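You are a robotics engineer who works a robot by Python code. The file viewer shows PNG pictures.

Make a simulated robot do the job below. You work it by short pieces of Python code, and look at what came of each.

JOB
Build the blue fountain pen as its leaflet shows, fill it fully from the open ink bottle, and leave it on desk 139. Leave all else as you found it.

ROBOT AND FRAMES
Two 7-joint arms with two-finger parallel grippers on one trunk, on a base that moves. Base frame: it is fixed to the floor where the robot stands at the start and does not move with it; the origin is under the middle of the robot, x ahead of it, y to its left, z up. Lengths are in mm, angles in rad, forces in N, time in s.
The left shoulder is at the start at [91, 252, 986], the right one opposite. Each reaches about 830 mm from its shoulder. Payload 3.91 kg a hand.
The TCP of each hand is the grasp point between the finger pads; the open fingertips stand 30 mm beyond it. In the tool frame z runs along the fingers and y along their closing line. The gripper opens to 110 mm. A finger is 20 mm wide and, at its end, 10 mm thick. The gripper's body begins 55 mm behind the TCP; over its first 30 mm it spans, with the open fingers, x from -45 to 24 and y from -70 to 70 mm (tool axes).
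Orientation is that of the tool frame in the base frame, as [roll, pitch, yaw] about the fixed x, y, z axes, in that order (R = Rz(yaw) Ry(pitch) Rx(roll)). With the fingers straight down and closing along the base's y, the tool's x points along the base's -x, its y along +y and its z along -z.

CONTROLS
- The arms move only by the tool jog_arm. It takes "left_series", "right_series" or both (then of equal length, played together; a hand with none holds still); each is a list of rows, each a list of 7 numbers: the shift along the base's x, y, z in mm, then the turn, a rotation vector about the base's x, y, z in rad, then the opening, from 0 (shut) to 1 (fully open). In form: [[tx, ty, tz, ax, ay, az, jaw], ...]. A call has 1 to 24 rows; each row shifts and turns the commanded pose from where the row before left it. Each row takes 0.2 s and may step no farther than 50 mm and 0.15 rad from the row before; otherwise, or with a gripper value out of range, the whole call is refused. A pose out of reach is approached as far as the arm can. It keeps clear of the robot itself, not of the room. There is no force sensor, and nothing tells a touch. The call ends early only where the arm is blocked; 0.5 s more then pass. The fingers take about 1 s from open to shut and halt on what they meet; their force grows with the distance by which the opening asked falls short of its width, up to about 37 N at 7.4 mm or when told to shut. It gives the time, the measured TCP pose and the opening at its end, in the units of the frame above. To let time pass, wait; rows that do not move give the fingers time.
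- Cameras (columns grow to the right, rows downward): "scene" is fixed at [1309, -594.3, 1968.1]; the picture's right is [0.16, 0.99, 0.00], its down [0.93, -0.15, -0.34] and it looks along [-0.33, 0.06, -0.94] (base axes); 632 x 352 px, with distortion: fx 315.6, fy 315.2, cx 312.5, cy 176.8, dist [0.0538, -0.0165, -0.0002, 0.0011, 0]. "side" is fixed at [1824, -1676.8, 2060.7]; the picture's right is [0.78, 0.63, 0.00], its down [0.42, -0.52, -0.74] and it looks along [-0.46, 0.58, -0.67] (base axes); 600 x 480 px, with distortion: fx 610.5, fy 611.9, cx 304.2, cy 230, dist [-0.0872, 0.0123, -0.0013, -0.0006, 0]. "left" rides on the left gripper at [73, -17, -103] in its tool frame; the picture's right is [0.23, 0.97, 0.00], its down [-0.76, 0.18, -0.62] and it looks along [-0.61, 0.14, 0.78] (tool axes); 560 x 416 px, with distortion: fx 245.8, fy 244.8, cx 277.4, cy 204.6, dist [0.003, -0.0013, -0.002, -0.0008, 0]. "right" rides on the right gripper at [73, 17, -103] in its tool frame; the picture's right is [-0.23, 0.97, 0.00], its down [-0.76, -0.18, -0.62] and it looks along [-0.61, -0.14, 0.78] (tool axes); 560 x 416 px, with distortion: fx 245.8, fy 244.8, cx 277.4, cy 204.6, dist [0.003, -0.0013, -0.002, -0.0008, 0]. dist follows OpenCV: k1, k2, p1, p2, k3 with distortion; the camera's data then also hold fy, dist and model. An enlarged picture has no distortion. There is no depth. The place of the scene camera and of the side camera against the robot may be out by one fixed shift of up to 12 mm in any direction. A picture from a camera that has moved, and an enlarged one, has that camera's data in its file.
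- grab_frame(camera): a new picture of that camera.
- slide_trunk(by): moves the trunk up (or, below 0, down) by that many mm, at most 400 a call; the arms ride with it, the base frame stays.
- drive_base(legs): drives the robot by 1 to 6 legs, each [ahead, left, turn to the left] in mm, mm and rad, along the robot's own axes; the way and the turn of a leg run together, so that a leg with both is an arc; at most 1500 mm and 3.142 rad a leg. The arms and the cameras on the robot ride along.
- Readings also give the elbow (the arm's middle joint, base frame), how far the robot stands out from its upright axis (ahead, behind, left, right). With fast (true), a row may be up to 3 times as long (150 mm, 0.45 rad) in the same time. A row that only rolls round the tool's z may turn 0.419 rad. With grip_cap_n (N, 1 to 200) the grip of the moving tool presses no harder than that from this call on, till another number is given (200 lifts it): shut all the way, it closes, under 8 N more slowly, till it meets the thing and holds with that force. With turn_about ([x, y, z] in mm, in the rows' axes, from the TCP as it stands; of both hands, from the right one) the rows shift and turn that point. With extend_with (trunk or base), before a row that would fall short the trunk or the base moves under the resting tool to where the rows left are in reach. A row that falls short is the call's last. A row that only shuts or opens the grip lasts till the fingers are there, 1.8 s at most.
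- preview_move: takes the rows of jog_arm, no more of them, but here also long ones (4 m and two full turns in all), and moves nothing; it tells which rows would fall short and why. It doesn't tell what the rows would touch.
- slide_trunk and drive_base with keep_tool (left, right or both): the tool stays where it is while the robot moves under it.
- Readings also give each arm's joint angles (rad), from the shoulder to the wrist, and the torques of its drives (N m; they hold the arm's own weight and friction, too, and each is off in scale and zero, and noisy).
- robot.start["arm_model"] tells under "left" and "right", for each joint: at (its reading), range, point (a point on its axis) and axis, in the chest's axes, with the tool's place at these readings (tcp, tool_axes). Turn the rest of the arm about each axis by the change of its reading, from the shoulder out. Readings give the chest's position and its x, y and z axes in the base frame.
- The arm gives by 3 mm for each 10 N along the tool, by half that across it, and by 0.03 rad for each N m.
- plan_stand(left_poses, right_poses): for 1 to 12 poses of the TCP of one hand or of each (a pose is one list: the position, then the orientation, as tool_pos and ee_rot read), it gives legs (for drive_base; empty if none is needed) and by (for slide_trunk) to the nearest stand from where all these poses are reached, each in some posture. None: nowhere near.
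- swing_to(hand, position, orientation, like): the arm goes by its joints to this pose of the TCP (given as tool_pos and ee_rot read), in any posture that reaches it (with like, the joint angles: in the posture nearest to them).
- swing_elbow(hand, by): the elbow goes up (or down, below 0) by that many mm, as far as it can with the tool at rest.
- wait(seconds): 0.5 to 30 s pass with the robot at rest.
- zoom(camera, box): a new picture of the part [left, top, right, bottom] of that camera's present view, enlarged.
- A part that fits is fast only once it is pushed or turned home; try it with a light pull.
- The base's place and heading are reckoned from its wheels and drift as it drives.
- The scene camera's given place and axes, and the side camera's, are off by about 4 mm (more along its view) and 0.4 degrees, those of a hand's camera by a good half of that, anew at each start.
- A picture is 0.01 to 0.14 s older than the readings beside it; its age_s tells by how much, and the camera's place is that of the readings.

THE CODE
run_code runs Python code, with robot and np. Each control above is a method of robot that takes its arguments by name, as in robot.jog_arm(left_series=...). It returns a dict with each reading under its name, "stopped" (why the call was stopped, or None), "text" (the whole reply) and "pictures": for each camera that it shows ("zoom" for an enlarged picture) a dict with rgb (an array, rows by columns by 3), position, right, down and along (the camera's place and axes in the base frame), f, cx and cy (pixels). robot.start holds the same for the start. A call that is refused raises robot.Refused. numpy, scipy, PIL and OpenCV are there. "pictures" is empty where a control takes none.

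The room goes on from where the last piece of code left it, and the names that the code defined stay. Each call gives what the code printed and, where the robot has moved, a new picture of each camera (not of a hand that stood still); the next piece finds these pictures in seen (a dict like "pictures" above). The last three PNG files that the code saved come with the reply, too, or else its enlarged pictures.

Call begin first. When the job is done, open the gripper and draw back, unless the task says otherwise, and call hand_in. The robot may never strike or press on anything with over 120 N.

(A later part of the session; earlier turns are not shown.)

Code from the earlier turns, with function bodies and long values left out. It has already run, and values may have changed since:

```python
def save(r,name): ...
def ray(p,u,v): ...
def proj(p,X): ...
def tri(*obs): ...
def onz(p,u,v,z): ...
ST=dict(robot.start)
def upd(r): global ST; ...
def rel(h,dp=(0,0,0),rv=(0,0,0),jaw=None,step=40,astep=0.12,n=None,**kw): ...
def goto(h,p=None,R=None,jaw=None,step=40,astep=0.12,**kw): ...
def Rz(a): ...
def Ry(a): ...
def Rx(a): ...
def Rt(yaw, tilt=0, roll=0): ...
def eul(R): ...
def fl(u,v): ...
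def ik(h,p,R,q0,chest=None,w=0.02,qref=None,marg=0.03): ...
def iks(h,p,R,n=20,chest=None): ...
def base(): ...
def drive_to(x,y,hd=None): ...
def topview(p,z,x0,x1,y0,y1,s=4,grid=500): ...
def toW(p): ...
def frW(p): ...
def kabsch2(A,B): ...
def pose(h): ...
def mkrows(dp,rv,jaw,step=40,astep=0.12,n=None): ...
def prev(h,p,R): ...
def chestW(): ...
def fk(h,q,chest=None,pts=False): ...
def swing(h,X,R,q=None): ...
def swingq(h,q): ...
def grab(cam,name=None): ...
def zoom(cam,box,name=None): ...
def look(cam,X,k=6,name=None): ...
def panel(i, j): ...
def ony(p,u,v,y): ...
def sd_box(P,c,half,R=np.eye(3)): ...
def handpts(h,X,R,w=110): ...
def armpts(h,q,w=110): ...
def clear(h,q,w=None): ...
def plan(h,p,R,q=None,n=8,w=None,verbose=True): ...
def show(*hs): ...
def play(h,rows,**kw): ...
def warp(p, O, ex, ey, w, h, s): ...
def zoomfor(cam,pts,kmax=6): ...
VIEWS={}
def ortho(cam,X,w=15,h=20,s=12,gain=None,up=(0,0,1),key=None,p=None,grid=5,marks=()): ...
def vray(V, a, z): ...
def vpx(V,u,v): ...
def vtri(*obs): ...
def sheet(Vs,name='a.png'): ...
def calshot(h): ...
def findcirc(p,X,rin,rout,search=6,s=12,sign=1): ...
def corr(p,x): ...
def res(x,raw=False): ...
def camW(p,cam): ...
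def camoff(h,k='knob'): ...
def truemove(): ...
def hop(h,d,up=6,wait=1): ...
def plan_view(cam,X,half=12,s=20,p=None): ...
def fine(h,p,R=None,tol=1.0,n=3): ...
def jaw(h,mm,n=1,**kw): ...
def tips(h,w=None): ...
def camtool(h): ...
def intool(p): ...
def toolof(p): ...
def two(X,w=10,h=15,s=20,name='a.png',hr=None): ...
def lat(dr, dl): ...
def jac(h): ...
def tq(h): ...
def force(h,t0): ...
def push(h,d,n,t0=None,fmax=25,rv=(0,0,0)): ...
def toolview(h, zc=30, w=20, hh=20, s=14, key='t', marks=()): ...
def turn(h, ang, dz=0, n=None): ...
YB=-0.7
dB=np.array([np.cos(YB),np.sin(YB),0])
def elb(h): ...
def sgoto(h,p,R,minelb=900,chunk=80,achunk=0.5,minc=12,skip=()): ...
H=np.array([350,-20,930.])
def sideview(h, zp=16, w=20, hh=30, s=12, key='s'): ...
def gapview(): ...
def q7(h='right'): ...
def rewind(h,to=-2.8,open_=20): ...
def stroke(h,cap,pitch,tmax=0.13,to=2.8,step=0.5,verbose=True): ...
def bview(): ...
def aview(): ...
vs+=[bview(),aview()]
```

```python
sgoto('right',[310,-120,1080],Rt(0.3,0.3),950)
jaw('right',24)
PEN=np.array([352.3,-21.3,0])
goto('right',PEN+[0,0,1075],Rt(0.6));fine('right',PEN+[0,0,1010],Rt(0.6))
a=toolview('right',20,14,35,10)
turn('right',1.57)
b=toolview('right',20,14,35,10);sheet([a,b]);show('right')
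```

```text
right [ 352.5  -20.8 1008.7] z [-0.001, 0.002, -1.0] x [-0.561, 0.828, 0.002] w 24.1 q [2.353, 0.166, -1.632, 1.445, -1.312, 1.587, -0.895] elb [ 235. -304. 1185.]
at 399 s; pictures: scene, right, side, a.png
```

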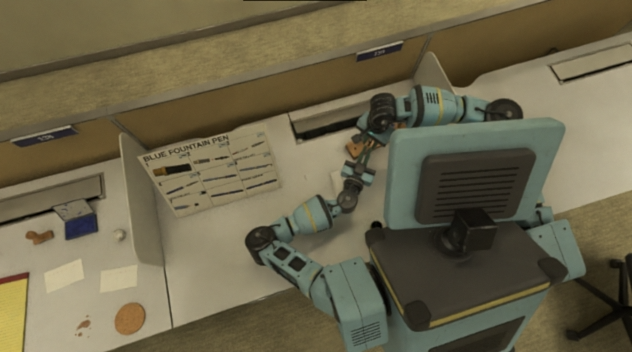

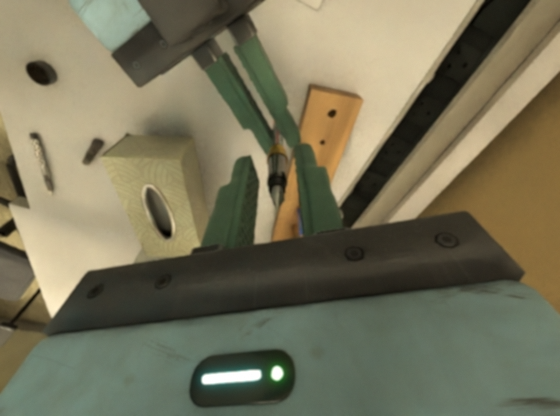

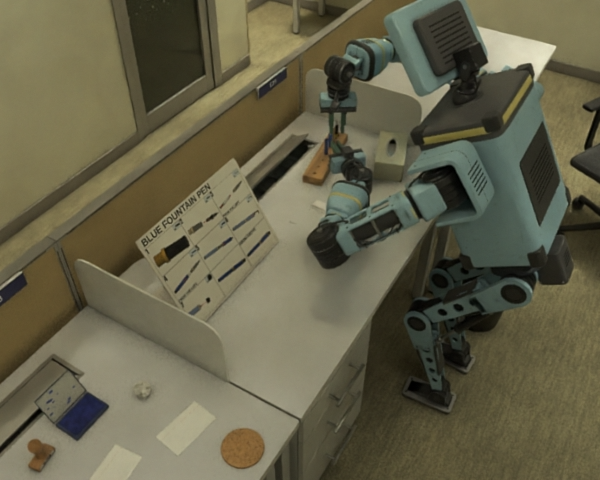

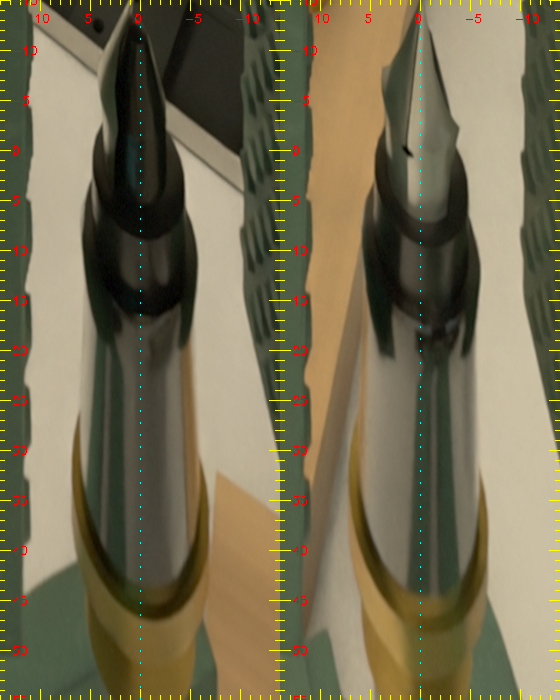

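```python
def tooly(h): return pose(h)[1][:,1]
rel('right',0.8*tooly('right'))
jaw('left',0,grip_cap_n=200)
jaw('right',16);jaw('right',0,grip_cap_n=28)
vs=[bview(),aview()];log=[]
for i in range(8):
    turn('right',0.15);log.append(float(tq('right')[6]))
print(log,ST['left_width'],ST['right_width'])
vs+=[bview(),aview()]
turn('right',-0.03)
jaw('right',30);rel('right',[0,0,70],step=20)
goto('right',[320,-130,1060],Rt(0,0.3),jaw=0.7)
sgoto('right',[300,-105,985],Rt(1.0,0.8),950)
vs.append(ortho('right',H+[2.5,-2,35],12,22,18,key='r'));sheet(vs)
```

```text
sideview right dir in W [-0.64 -0.77 -0.  ]
[0.05, 0.05, 0.02, 0.01, 0.05, -0.03, 0.05, 0.08] 7.1 10.7
sideview right dir in W [-0.64 -0.77 -0.  ]
r right ex [ 0.8 -0.6  0. ] elev 10 dist 231 size 432 792
at 417 s; pictures: scene, right, left, side, a.png
```

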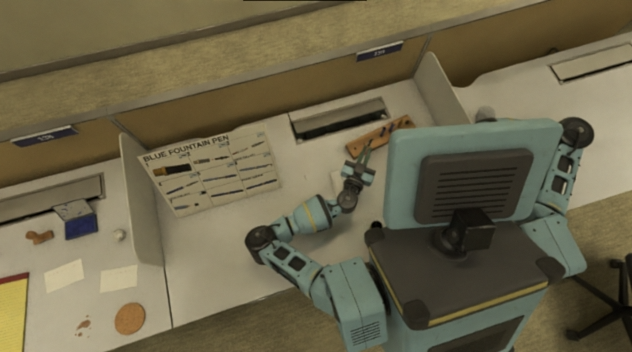

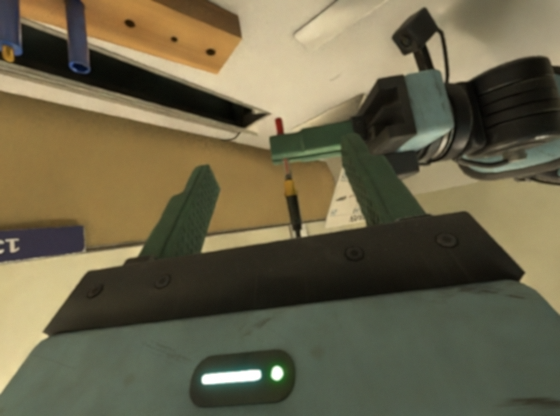

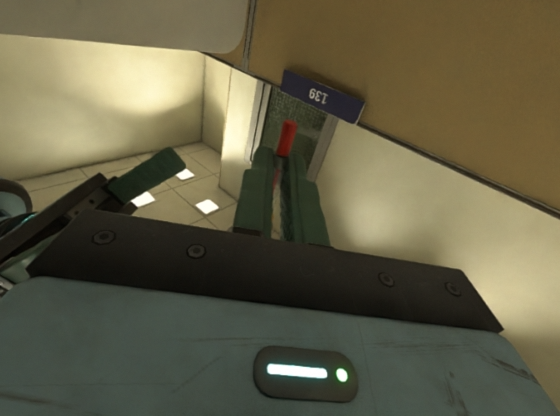

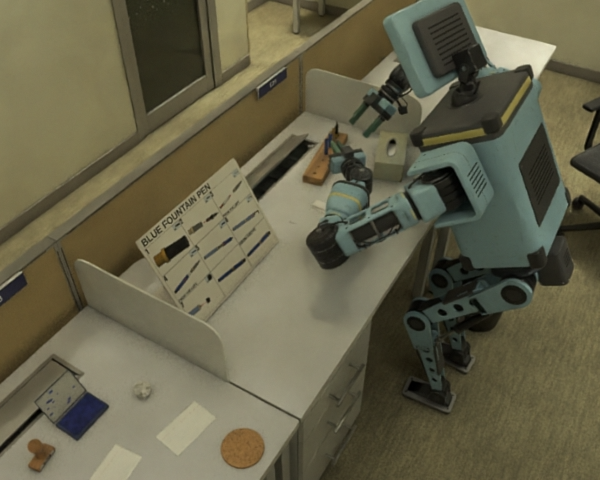

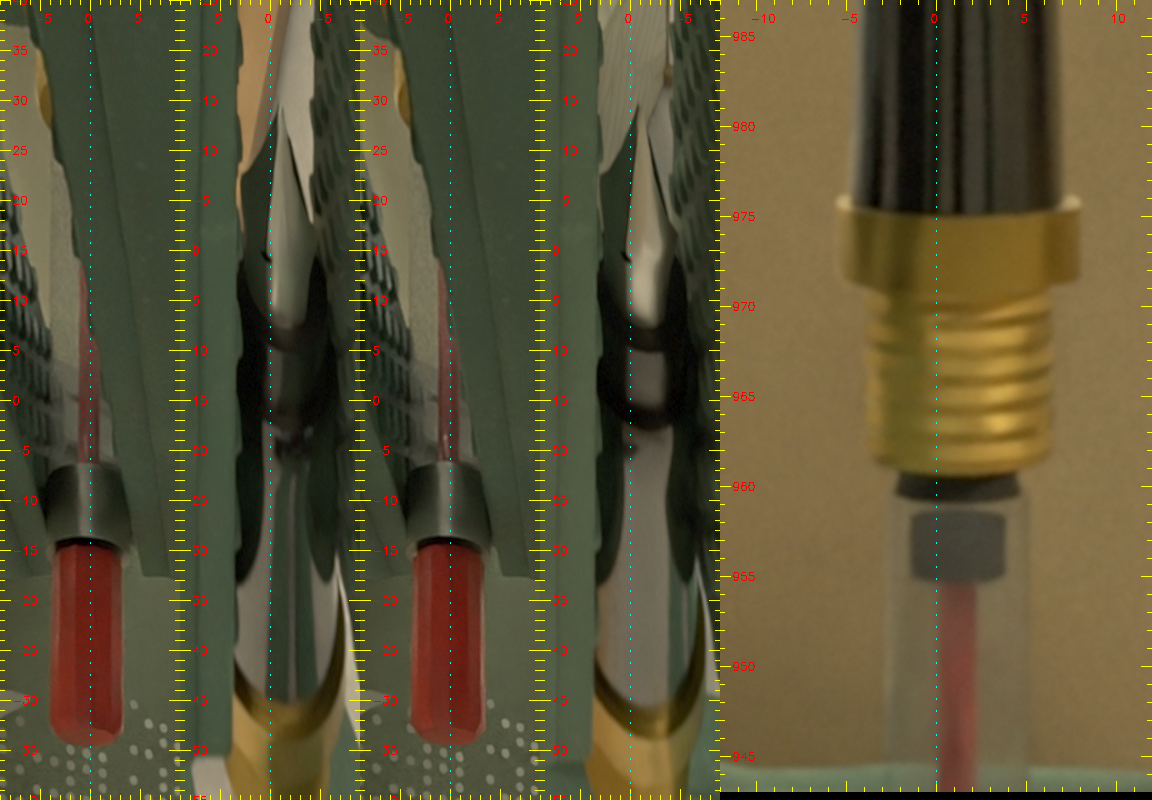

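```python
sgoto('right',[310,-120,1080],Rt(0.3,0.3),950)
jaw('right',24)
goto('right',PEN+[0,0,1075],Rt(-0.97));fine('right',PEN+[0.6,0.4,1009],Rt(-0.97))
a=aview()
t_free=[]
for i in range(8):
    turn('right',0.05);t_free.append(float(tq('right')[6]))
jaw('right',16);jaw('right',0,grip_cap_n=28)
def knobview():
    p0=grab('left');X,R=toolof(p0)
    p=intool(zoomfor('left',[X+R@np.array([24+b*12,a*6,17]) for a in(-1,1) for b in(-1,1)]))
    im=warp(p,[24,0,17],np.array([0,-1,0.]),np.array([-1,0,0.]),5.5,13,22).astype(float)
    return np.clip((im-20)*2.0,0,255).astype('u1')
vs=[knobview()];log=[]
for i in range(6):
    for j in range(2): turn('right',0.06);log.append(float(tq('right')[6]))
    vs.append(knobview())
print(t_free,np.mean(t_free));print(log,np.mean(log));sheet(vs)
```

```text
[0.05, -0.03, -0.02, 0.0, -0.05, -0.07, -0.13, -0.08] -0.04125
[0.04, 0.06, 0.02, -0.02, 0.02, 0.16, 0.05, 0.11, 0.1, 0.09, 0.04, 0.02] 0.057499999999999996
at 438 s; pictures: scene, right, left, side, a.png
```

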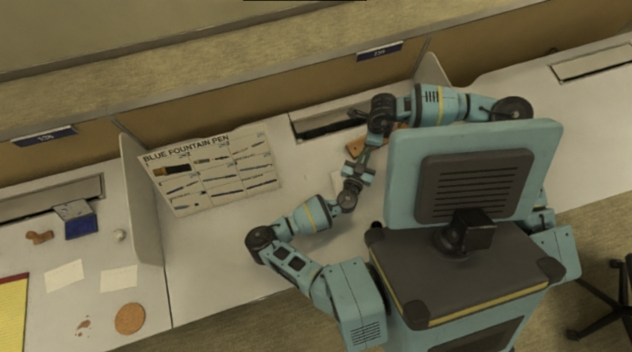

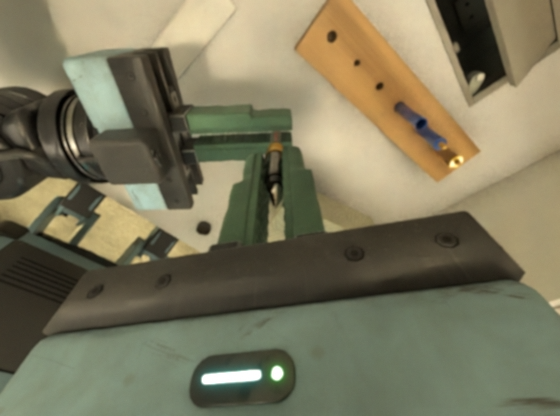

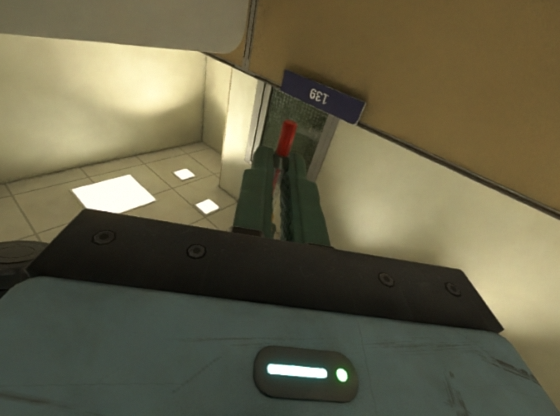

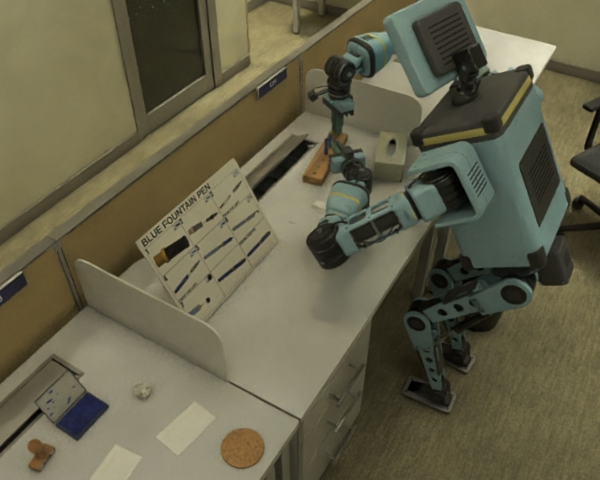

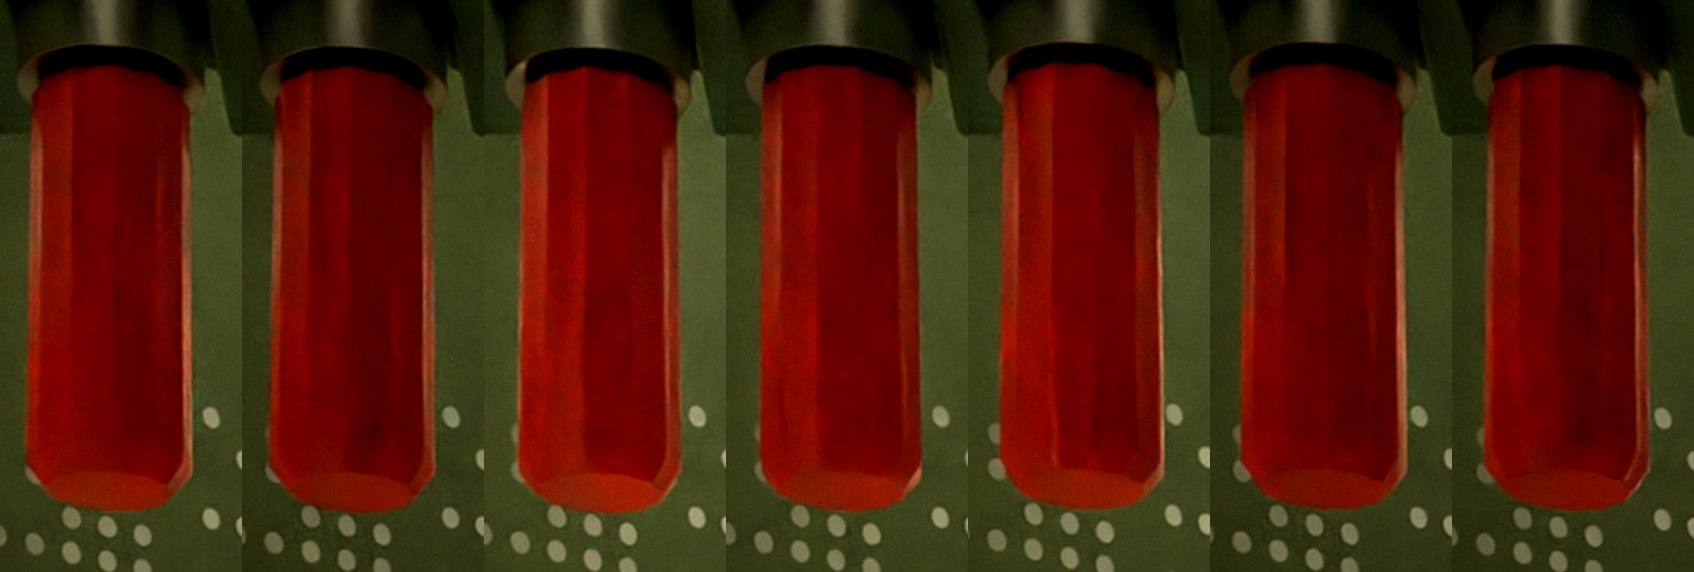

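```python
turn('right',-0.02)
jaw('right',30);rel('right',[0,0,70],step=20)
turn('right',-1.6-q7())
goto('right',[380,-200,1090]);show('right')
PB=pose('left')[0]
sgoto('left',PB+[0,0,20],Rt(YB,np.pi/2,np.pi/2),930) and sgoto('left',PB+[0,0,30],Rt(YB,np.pi/2,np.pi),930)
show()
```

```text
right [ 377.9 -197.8 1091.2] z [-0.001, 0.003, -1.0] x [-0.93, 0.368, 0.002] w 30.6 q [2.464, 0.56, -1.571, 1.513, -1.26, 1.78, -1.782] elb [ 189. -431. 1205.]
left [338.3  -8.9 958.1] z [0.766, -0.642, -0.0] x [0.001, 0.001, 1.0] w 7.0 q [2.194, 0.559, -2.192, 2.243, -0.574, -1.11, -1.014] elb [ 208.  380. 1110.]
right [ 378.  -198.9 1089.8] z [-0.001, 0.003, -1.0] x [-0.931, 0.366, 0.002] w 30.6 q [2.475, 0.56, -1.59, 1.513, -1.25, 1.768, -1.785] elb [ 188. -430. 1209.]
at 455 s; pictures: scene, right, left, side
```

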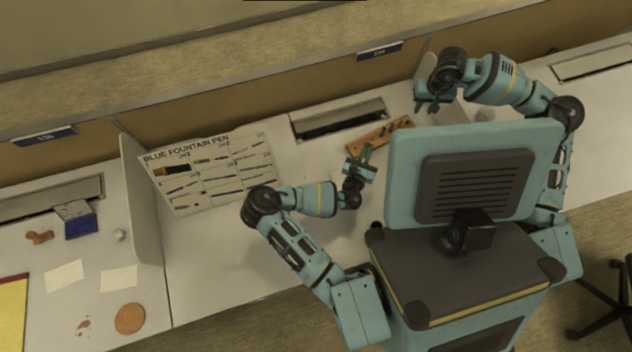

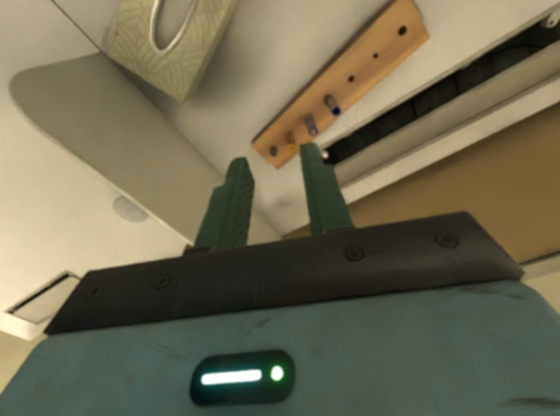

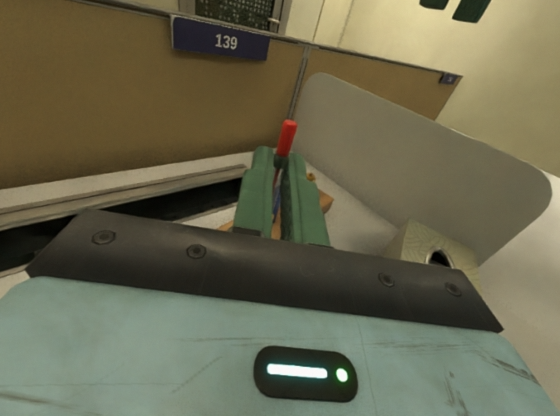

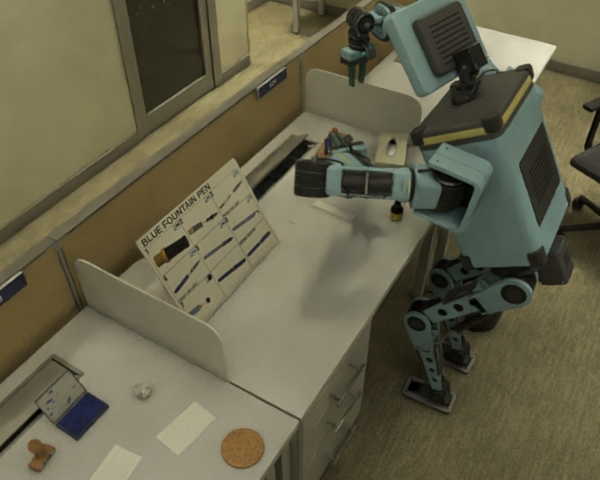

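```python
rel('left',[20,90,20],step=25)
upd(robot.swing_elbow(hand='left',by=-110))
upd(robot.drive_base(legs=[[-210,0,0]]));print(toW([*base()[:2],0]),base()[2]+3.087)
show()
plan('right',[150,-20,930],Rt(0.2),w=110)
```

```text
[-363.99  -26.48    0.  ] -0.0019999999999997797
left [147.6  82.7 981.4] z [0.77, -0.639, 0.002] x [-0.001, 0.003, 1.0] w 7.0 q [1.6, 0.995, -1.442, 2.281, -0.457, -0.586, -1.484] elb [-109.  488. 1004.]
right [ 166.2 -197.  1092. ] z [0.005, 0.005, -1.0] x [-0.93, 0.367, -0.003] w 30.6 q [2.478, 0.56, -1.588, 1.515, -1.25, 1.77, -1.785] elb [ -19. -431. 1207.]
right plan q [2.21, 0.17, -1.67, 1.45, -1.44, 1.51, -2.07] err 0 elb [  32. -305. 1136.] {}
at 460 s; pictures: scene, right, left, side
```

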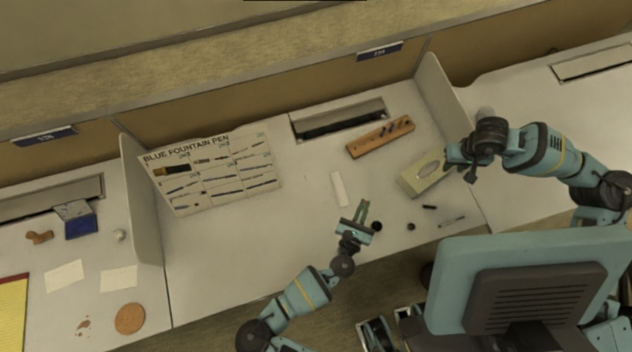

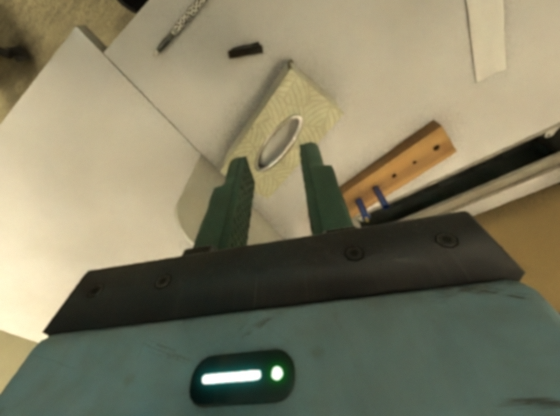

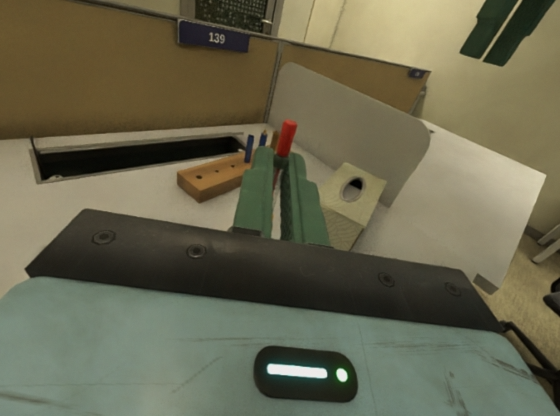

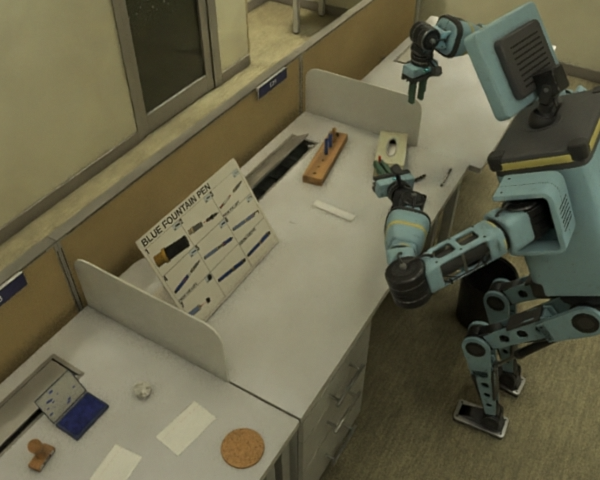

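```python
rel('left',[20,110,0],step=25)
BT=np.array([111,6,814.])
sgoto('right',[160,10,920],Rt(0.2),950);jaw('right',80)
a=plan_view('right',BT,25,14);pa=zoomfor('right',[BT+[a_,b,0] for a_ in(-25,25) for b in(-25,25)])
sgoto('right',[110,-70,900],Rt(0.8,0.45),950)
sgoto('right',[75,-60,880],Rt(1.0,0.75),950);show('right')
b=ortho('right',[111,6,785],30,42,10,key='r',gain=0.55);sheet([a,b])
```

```text
right [ 73.9 -58.3 880.9] z [0.363, 0.571, -0.736] x [-0.403, -0.617, -0.677] w 80.3 q [1.991, 0.702, -1.74, 2.253, -2.283, 0.846, -2.347] elb [ -23. -472. 1068.]
   near {'bottle': 58}
r right ex [ 0.81 -0.59  0.  ] elev 31 dist 235 size 600 840
at 471 s; pictures: scene, right, left, side, a.png
```

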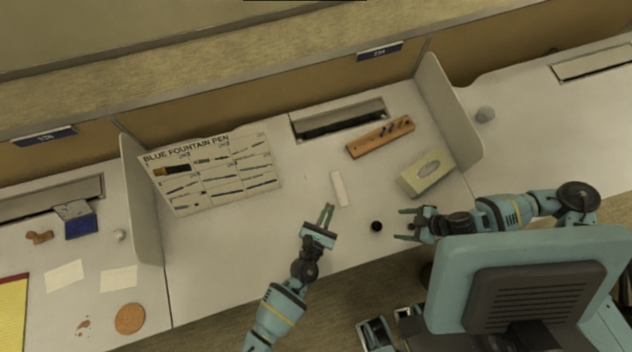

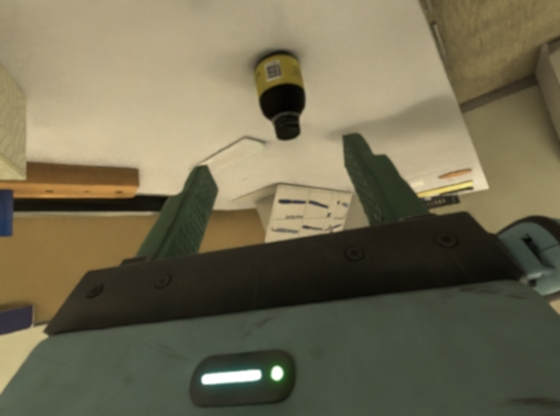

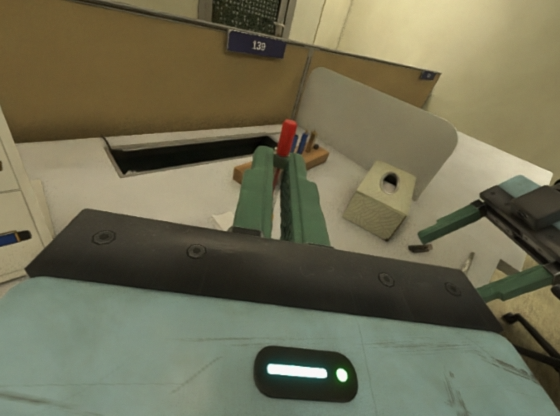

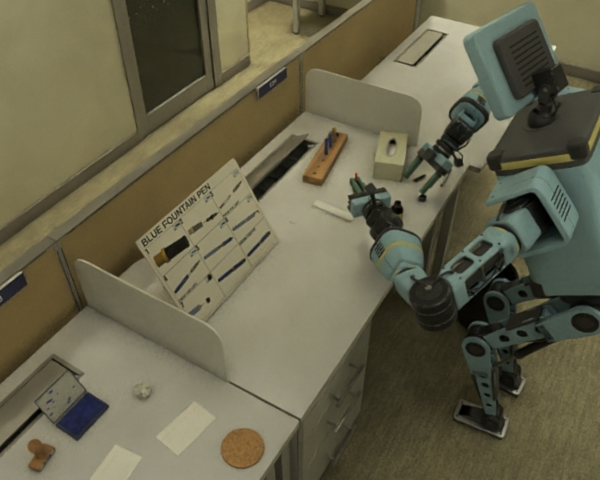

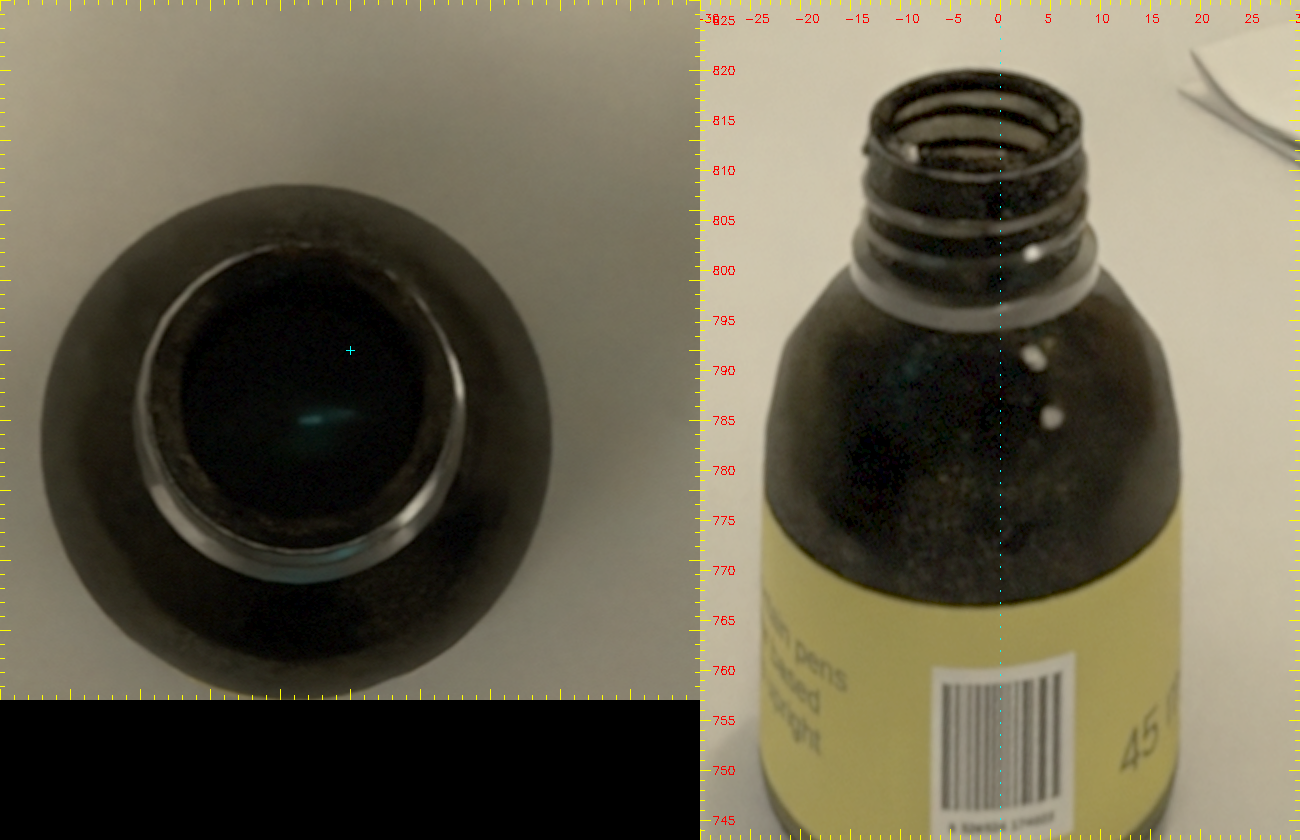

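```python
sgoto('right',[60,-55,822],Rt(0.9,0.85),950);show('right')
ims=[]
V1=ortho('right',[108,9,785],28,38,10,key='r',gain=1.0)
acc=np.mean([warp(zoomfor('right',[V1['X']+V1['ex']*a*28+V1['up']*b*38 for a in(-1,1) for b in(-1,1)]),V1['X'],V1['ex'],V1['up'],28,38,10).astype(float) for i in range(4)],0)
sheet([V1,np.clip(acc*5,0,255).astype('u1')])
```

```text
right [ 61.6 -56.1 820.9] z [0.468, 0.59, -0.658] x [-0.408, -0.517, -0.753] w 80.3 q [1.735, 0.709, -1.742, 2.267, -2.738, 0.864, -2.131] elb [ -43. -472.  998.]
   near {'desk': 48, 'bottle': 44}
r right ex [ 0.75 -0.67  0.  ] elev 13 dist 215 size 560 760
at 472 s; pictures: scene, right, left, side, a.png
```

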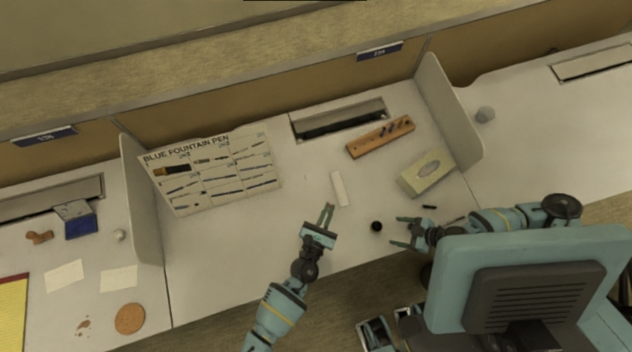

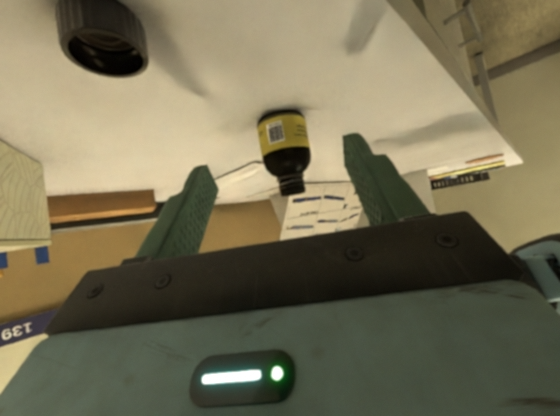

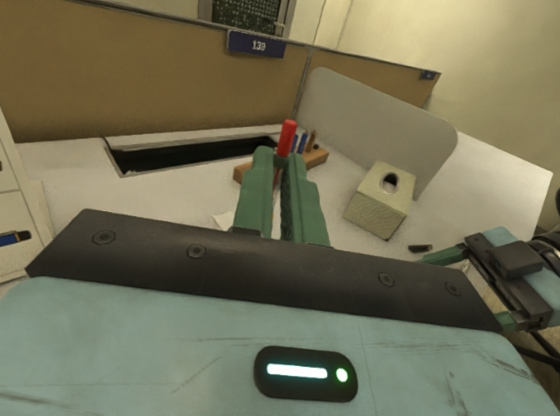

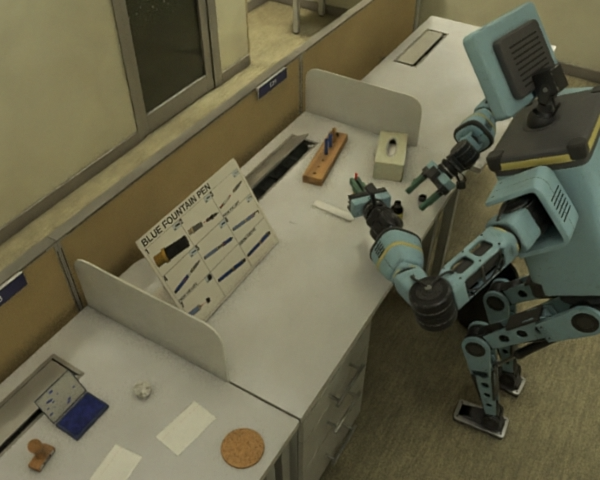

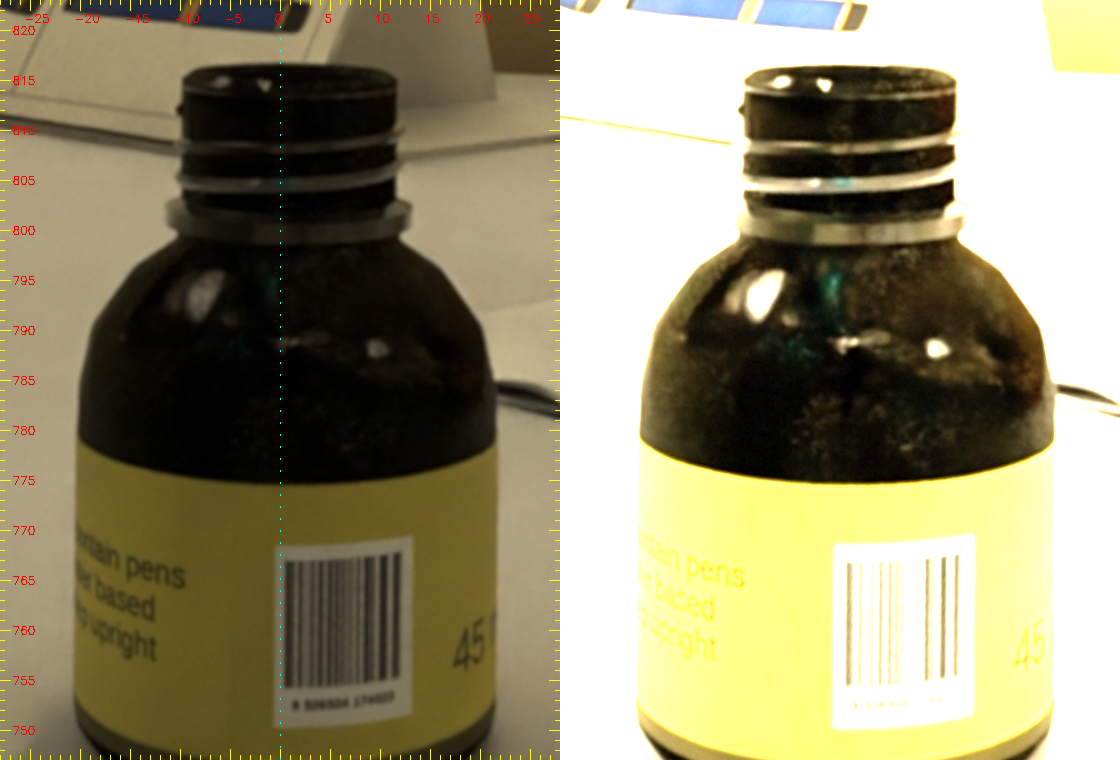

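```python
sgoto('right',[50,-85,865],Rt(0.95,0.8),950);jaw('right',60)
BT=np.array([108.3,8.8,815.])
RB=Rt(YB,np.pi/2,np.pi)
sgoto('left',[BT[0]-18*dB[0],BT[1]-18*dB[1],970],RB,950)
print(fine('left',[BT[0]-18*dB[0],BT[1]-18*dB[1],918],RB));show()
sheet([ortho('right',BT+[0,0,15],18,30,12,key='r'),ortho('side',BT+[0,0,15],25,30,12,key='l'),ortho('scene',BT+[0,0,15],25,30,12)])
```

```text
[ 0.75  0.54 -0.6 ]
left [ 95.3  20.9 917.4] z [0.762, -0.648, 0.001] x [0.001, 0.004, 1.0] w 7.0 q [1.407, 0.817, -1.515, 2.313, -0.665, -0.787, -1.545] elb [-100.  447.  941.]
right [ 48.7 -85.6 865. ] z [0.419, 0.584, -0.695] x [-0.406, -0.564, -0.719] w 60.1 q [1.895, 0.824, -1.744, 2.382, -2.501, 0.857, -2.239] elb [ -55. -504. 1044.]
r right ex [ 0.79 -0.61  0.  ] elev 13 dist 247 size 432 720
l side ex [-0.95 -0.33  0.  ] elev 39 dist 1950 size 600 720
 scene ex [-0.9  -0.43  0.  ] elev 74 dist 1172 size 600 720
at 479 s; pictures: scene, right, left, side, a.png
```

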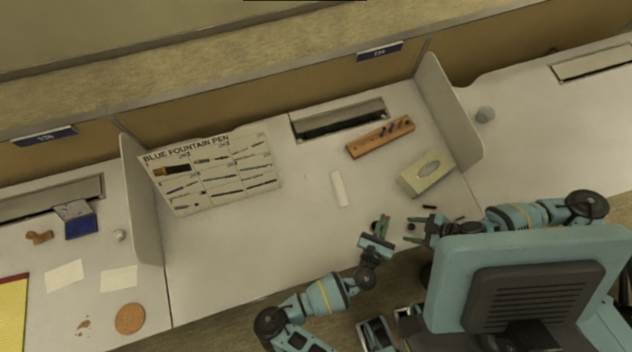

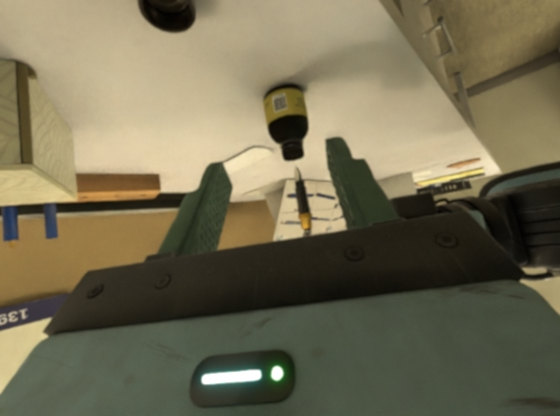

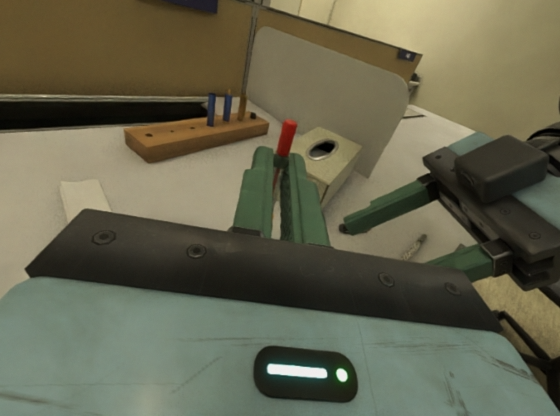

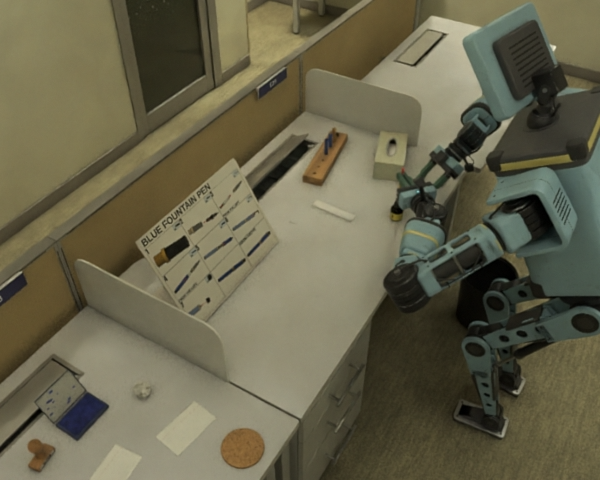

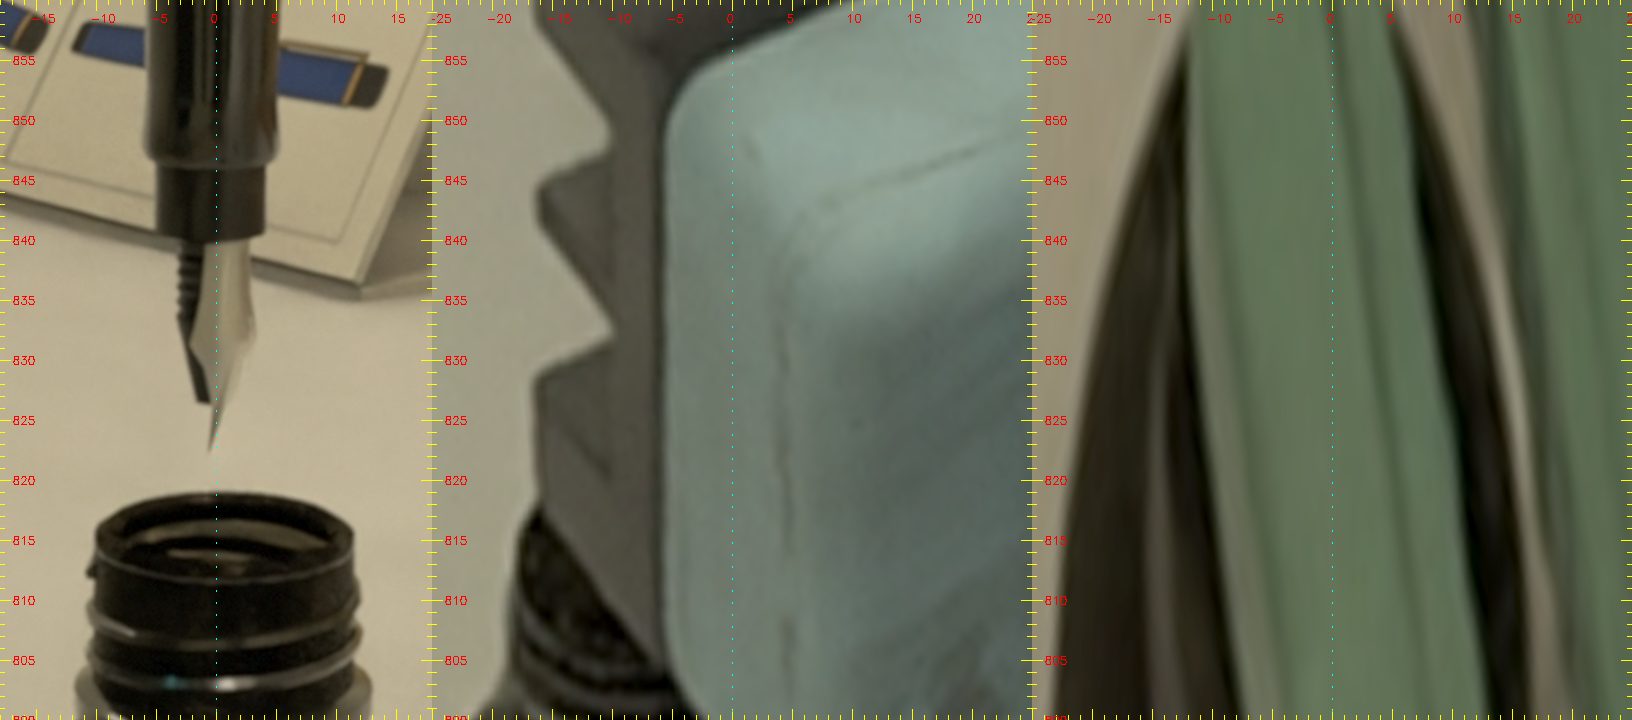

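```python
V1=VIEWS['r']
plan('right',[125,-100,885],Rt(1.75,0.72))
sgoto('right',[125,-100,885],Rt(1.75,0.72),950);show('right')
sheet([ortho('right',BT+[0,0,15],18,30,12,key='r')])
```

```text
right plan q [2.56, 0.45, -2.54, 1.82, -2.83, -0.46, -2.04] err 35 elb [ -10. -405. 1212.] {'tissue': 57}
!! ['right hand out of reach, approached as far as the arm can: row 1 (row 1: joint 3 at its end (1 is at the shoulder); short by 9.0 mm and 0.087 rad)']
right [ 87.4 -92.5 876.1] z [0.151, 0.674, -0.723] x [-0.148, -0.708, -0.69] w 60.1 q [2.644, 0.476, -2.562, 2.107, -2.438, -0.037, -2.161] elb [ -27. -415. 1237.]
r right ex [ 0.96 -0.28  0.  ] elev 17 dist 243 size 432 720
at 482 s; pictures: scene, right, left, side, a.png
```

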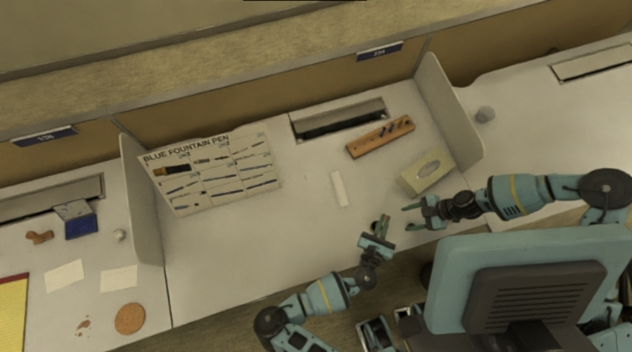

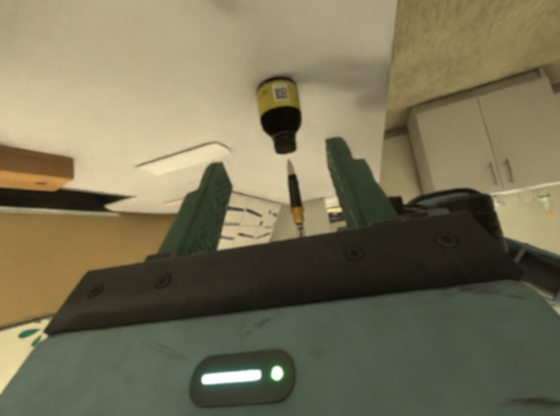

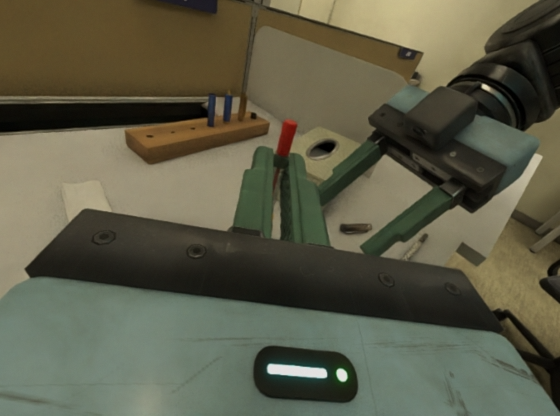

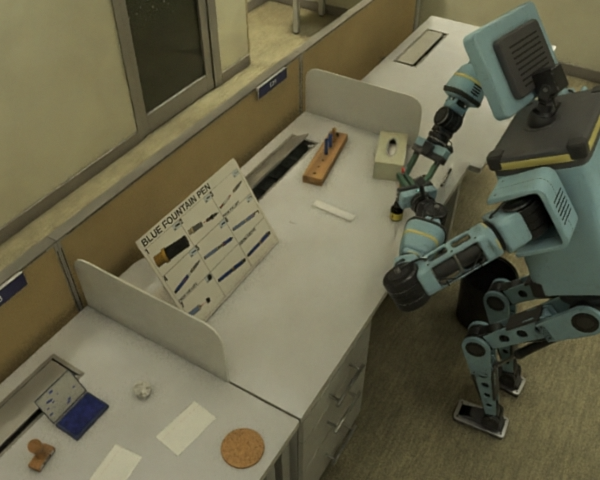

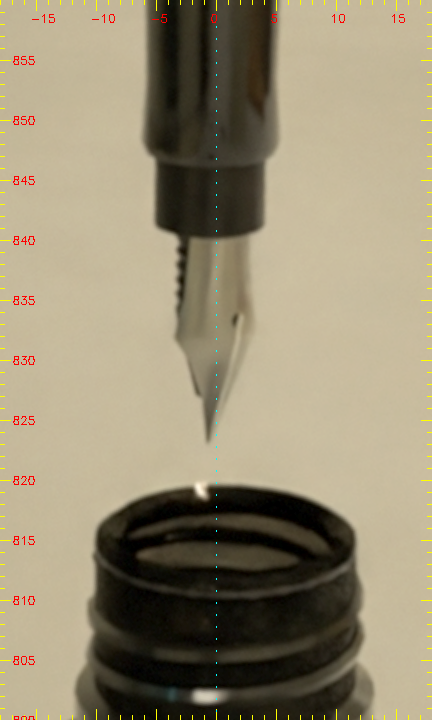

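```python
sgoto('right',[55,-90,880],Rt(0.95,0.72),950)
upd(robot.swing_elbow(hand='right',by=float(1060-elb('right')[2])))
rel('left',[1.3,-0.1,-10],n=3);rel('left',[0,0,-20],n=6)
a=ortho('right',BT+[0,0,10],18,30,12,key='r')
TL=tq('left');push('left',[0,0,-5],6,TL,fmax=2.5)
b=ortho('right',BT+[0,0,15],18,30,12,key='r');sheet([a,b]);show()
```

```text
r right ex [ 0.81 -0.58  0.  ] elev 19 dist 251 size 432 720
1 cmd [ 0  0 -5] got [-1.  -0.2 -2.7] z 885.0 F [ 0.7 -0.4  0.1] w 7.0 t7 0.03
2 cmd [  0   0 -10] got [ -1.7   0.8 -10.3] z 877.4 F [ 0.2 -0.3  0.1] w 7.0 t7 0.1
3 cmd [  0   0 -15] got [ -0.4  -0.5 -14.9] z 872.8 F [-0.2  0.3  0.4] w 7.0 t7 0.18
4 cmd [  0   0 -20] got [ -0.7   0.5 -19.3] z 868.4 F [ 0.9 -0.7  0.3] w 7.0 t7 0.11
5 cmd [  0   0 -25] got [ -0.8  -0.6 -24.8] z 862.9 F [ 1.3 -1.1 -0.1] w 7.0 t7 0.13
6 cmd [  0   0 -30] got [ -0.5   0.1 -27.3] z 860.4 F [ 0.9 -0.6  4.2] w 7.0 t7 0.11
r right ex [ 0.81 -0.59  0.  ] elev 18 dist 250 size 432 720
left [ 95.9  19.7 860.4] z [0.762, -0.648, 0.003] x [-0.006, -0.003, 1.0] w 7.0 q [1.267, 0.782, -1.515, 2.169, -0.902, -0.717, -1.417] elb [-115.  438.  911.]
   near {'desk': 55, 'bottle': 36}
right [ 55.3 -91.4 879.9] z [0.386, 0.535, -0.751] x [-0.438, -0.61, -0.66] w 60.1 q [1.943, 0.805, -1.7, 2.36, -2.316, 0.925, -2.328] elb [ -47. -497. 1055.]
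at 491 s; pictures: scene, right, left, side, a.png
```

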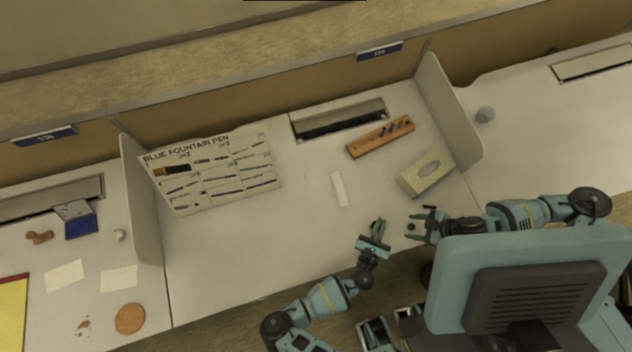

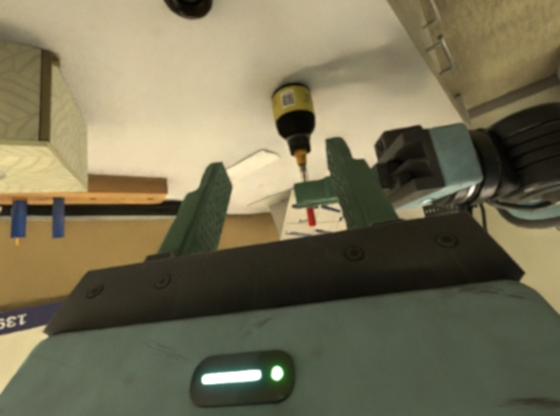

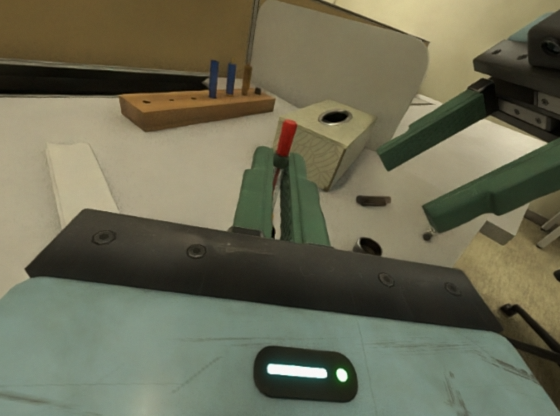

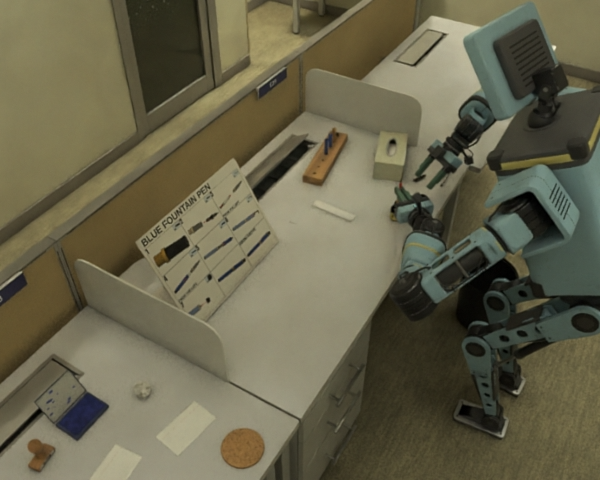

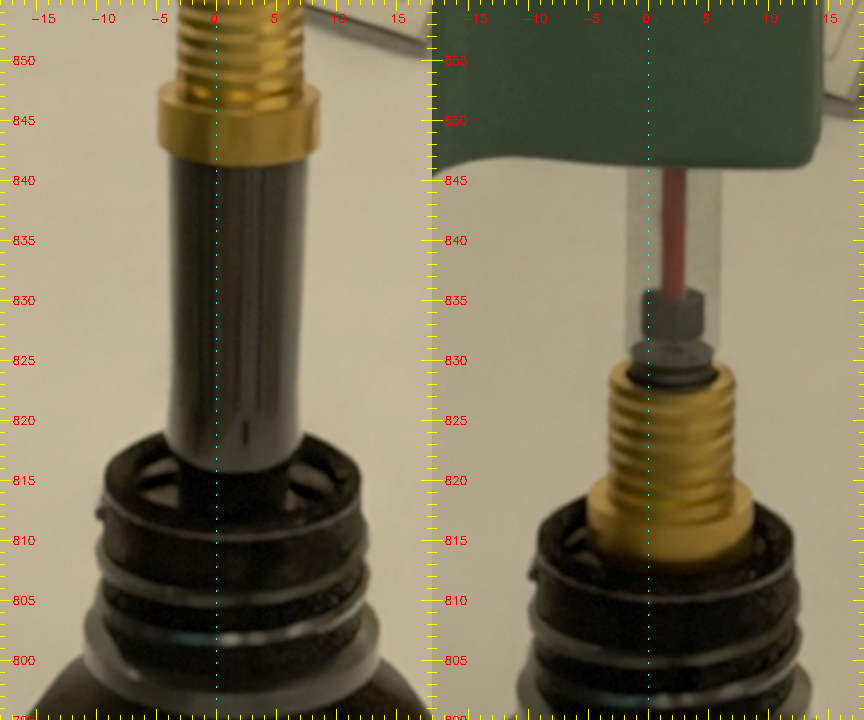

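```python
push('left',[0,0,1.5],3,TL,fmax=20)
b=ortho('right',BT+[0,0,15],18,30,12,key='r')
PBt,RBt=pose('left');KN=PBt+RBt@np.array([33.5,0,18.5]);print(KN)
sgoto('right',[70,-90,960],Rt(0.7,0.4),1000);jaw('right',24)
sgoto('right',[KN[0],KN[1],975],Rt(0.3),1000)
show()
```

```text
1 cmd [0.  0.  1.5] got [0.2 0.4 0. ] z 860.4 F [ 1.3 -2.4  2.1] w 7.0 t7 0.02
2 cmd [0. 0. 3.] got [0.3 0.5 0.1] z 860.5 F [ 1.9 -1.7  0.8] w 7.0 t7 0.0
3 cmd [0.  0.  4.5] got [0.1 0.8 2.2] z 862.6 F [ 2.5 -3.1 -0.7] w 7.0 t7 0.04
r right ex [ 0.81 -0.58  0.  ] elev 18 dist 250 size 432 720
[110.12   8.33 896.05]
left [ 96.2  20.3 862.8] z [0.761, -0.648, -0.002] x [-0.002, -0.005, 1.0] w 7.0 q [1.267, 0.784, -1.517, 2.171, -0.894, -0.717, -1.421] elb [-117.  440.  916.]
   near {'desk': 57, 'bottle': 37}
right [110.5   9.8 975.5] z [0.0, 0.002, -1.0] x [-0.957, -0.289, -0.001] w 23.9 q [2.243, 0.124, -1.569, 1.545, -1.421, 1.595, -2.014] elb [  33. -292. 1156.]
at 497 s; pictures: scene, right, left, side, 1037_zoom.png
```

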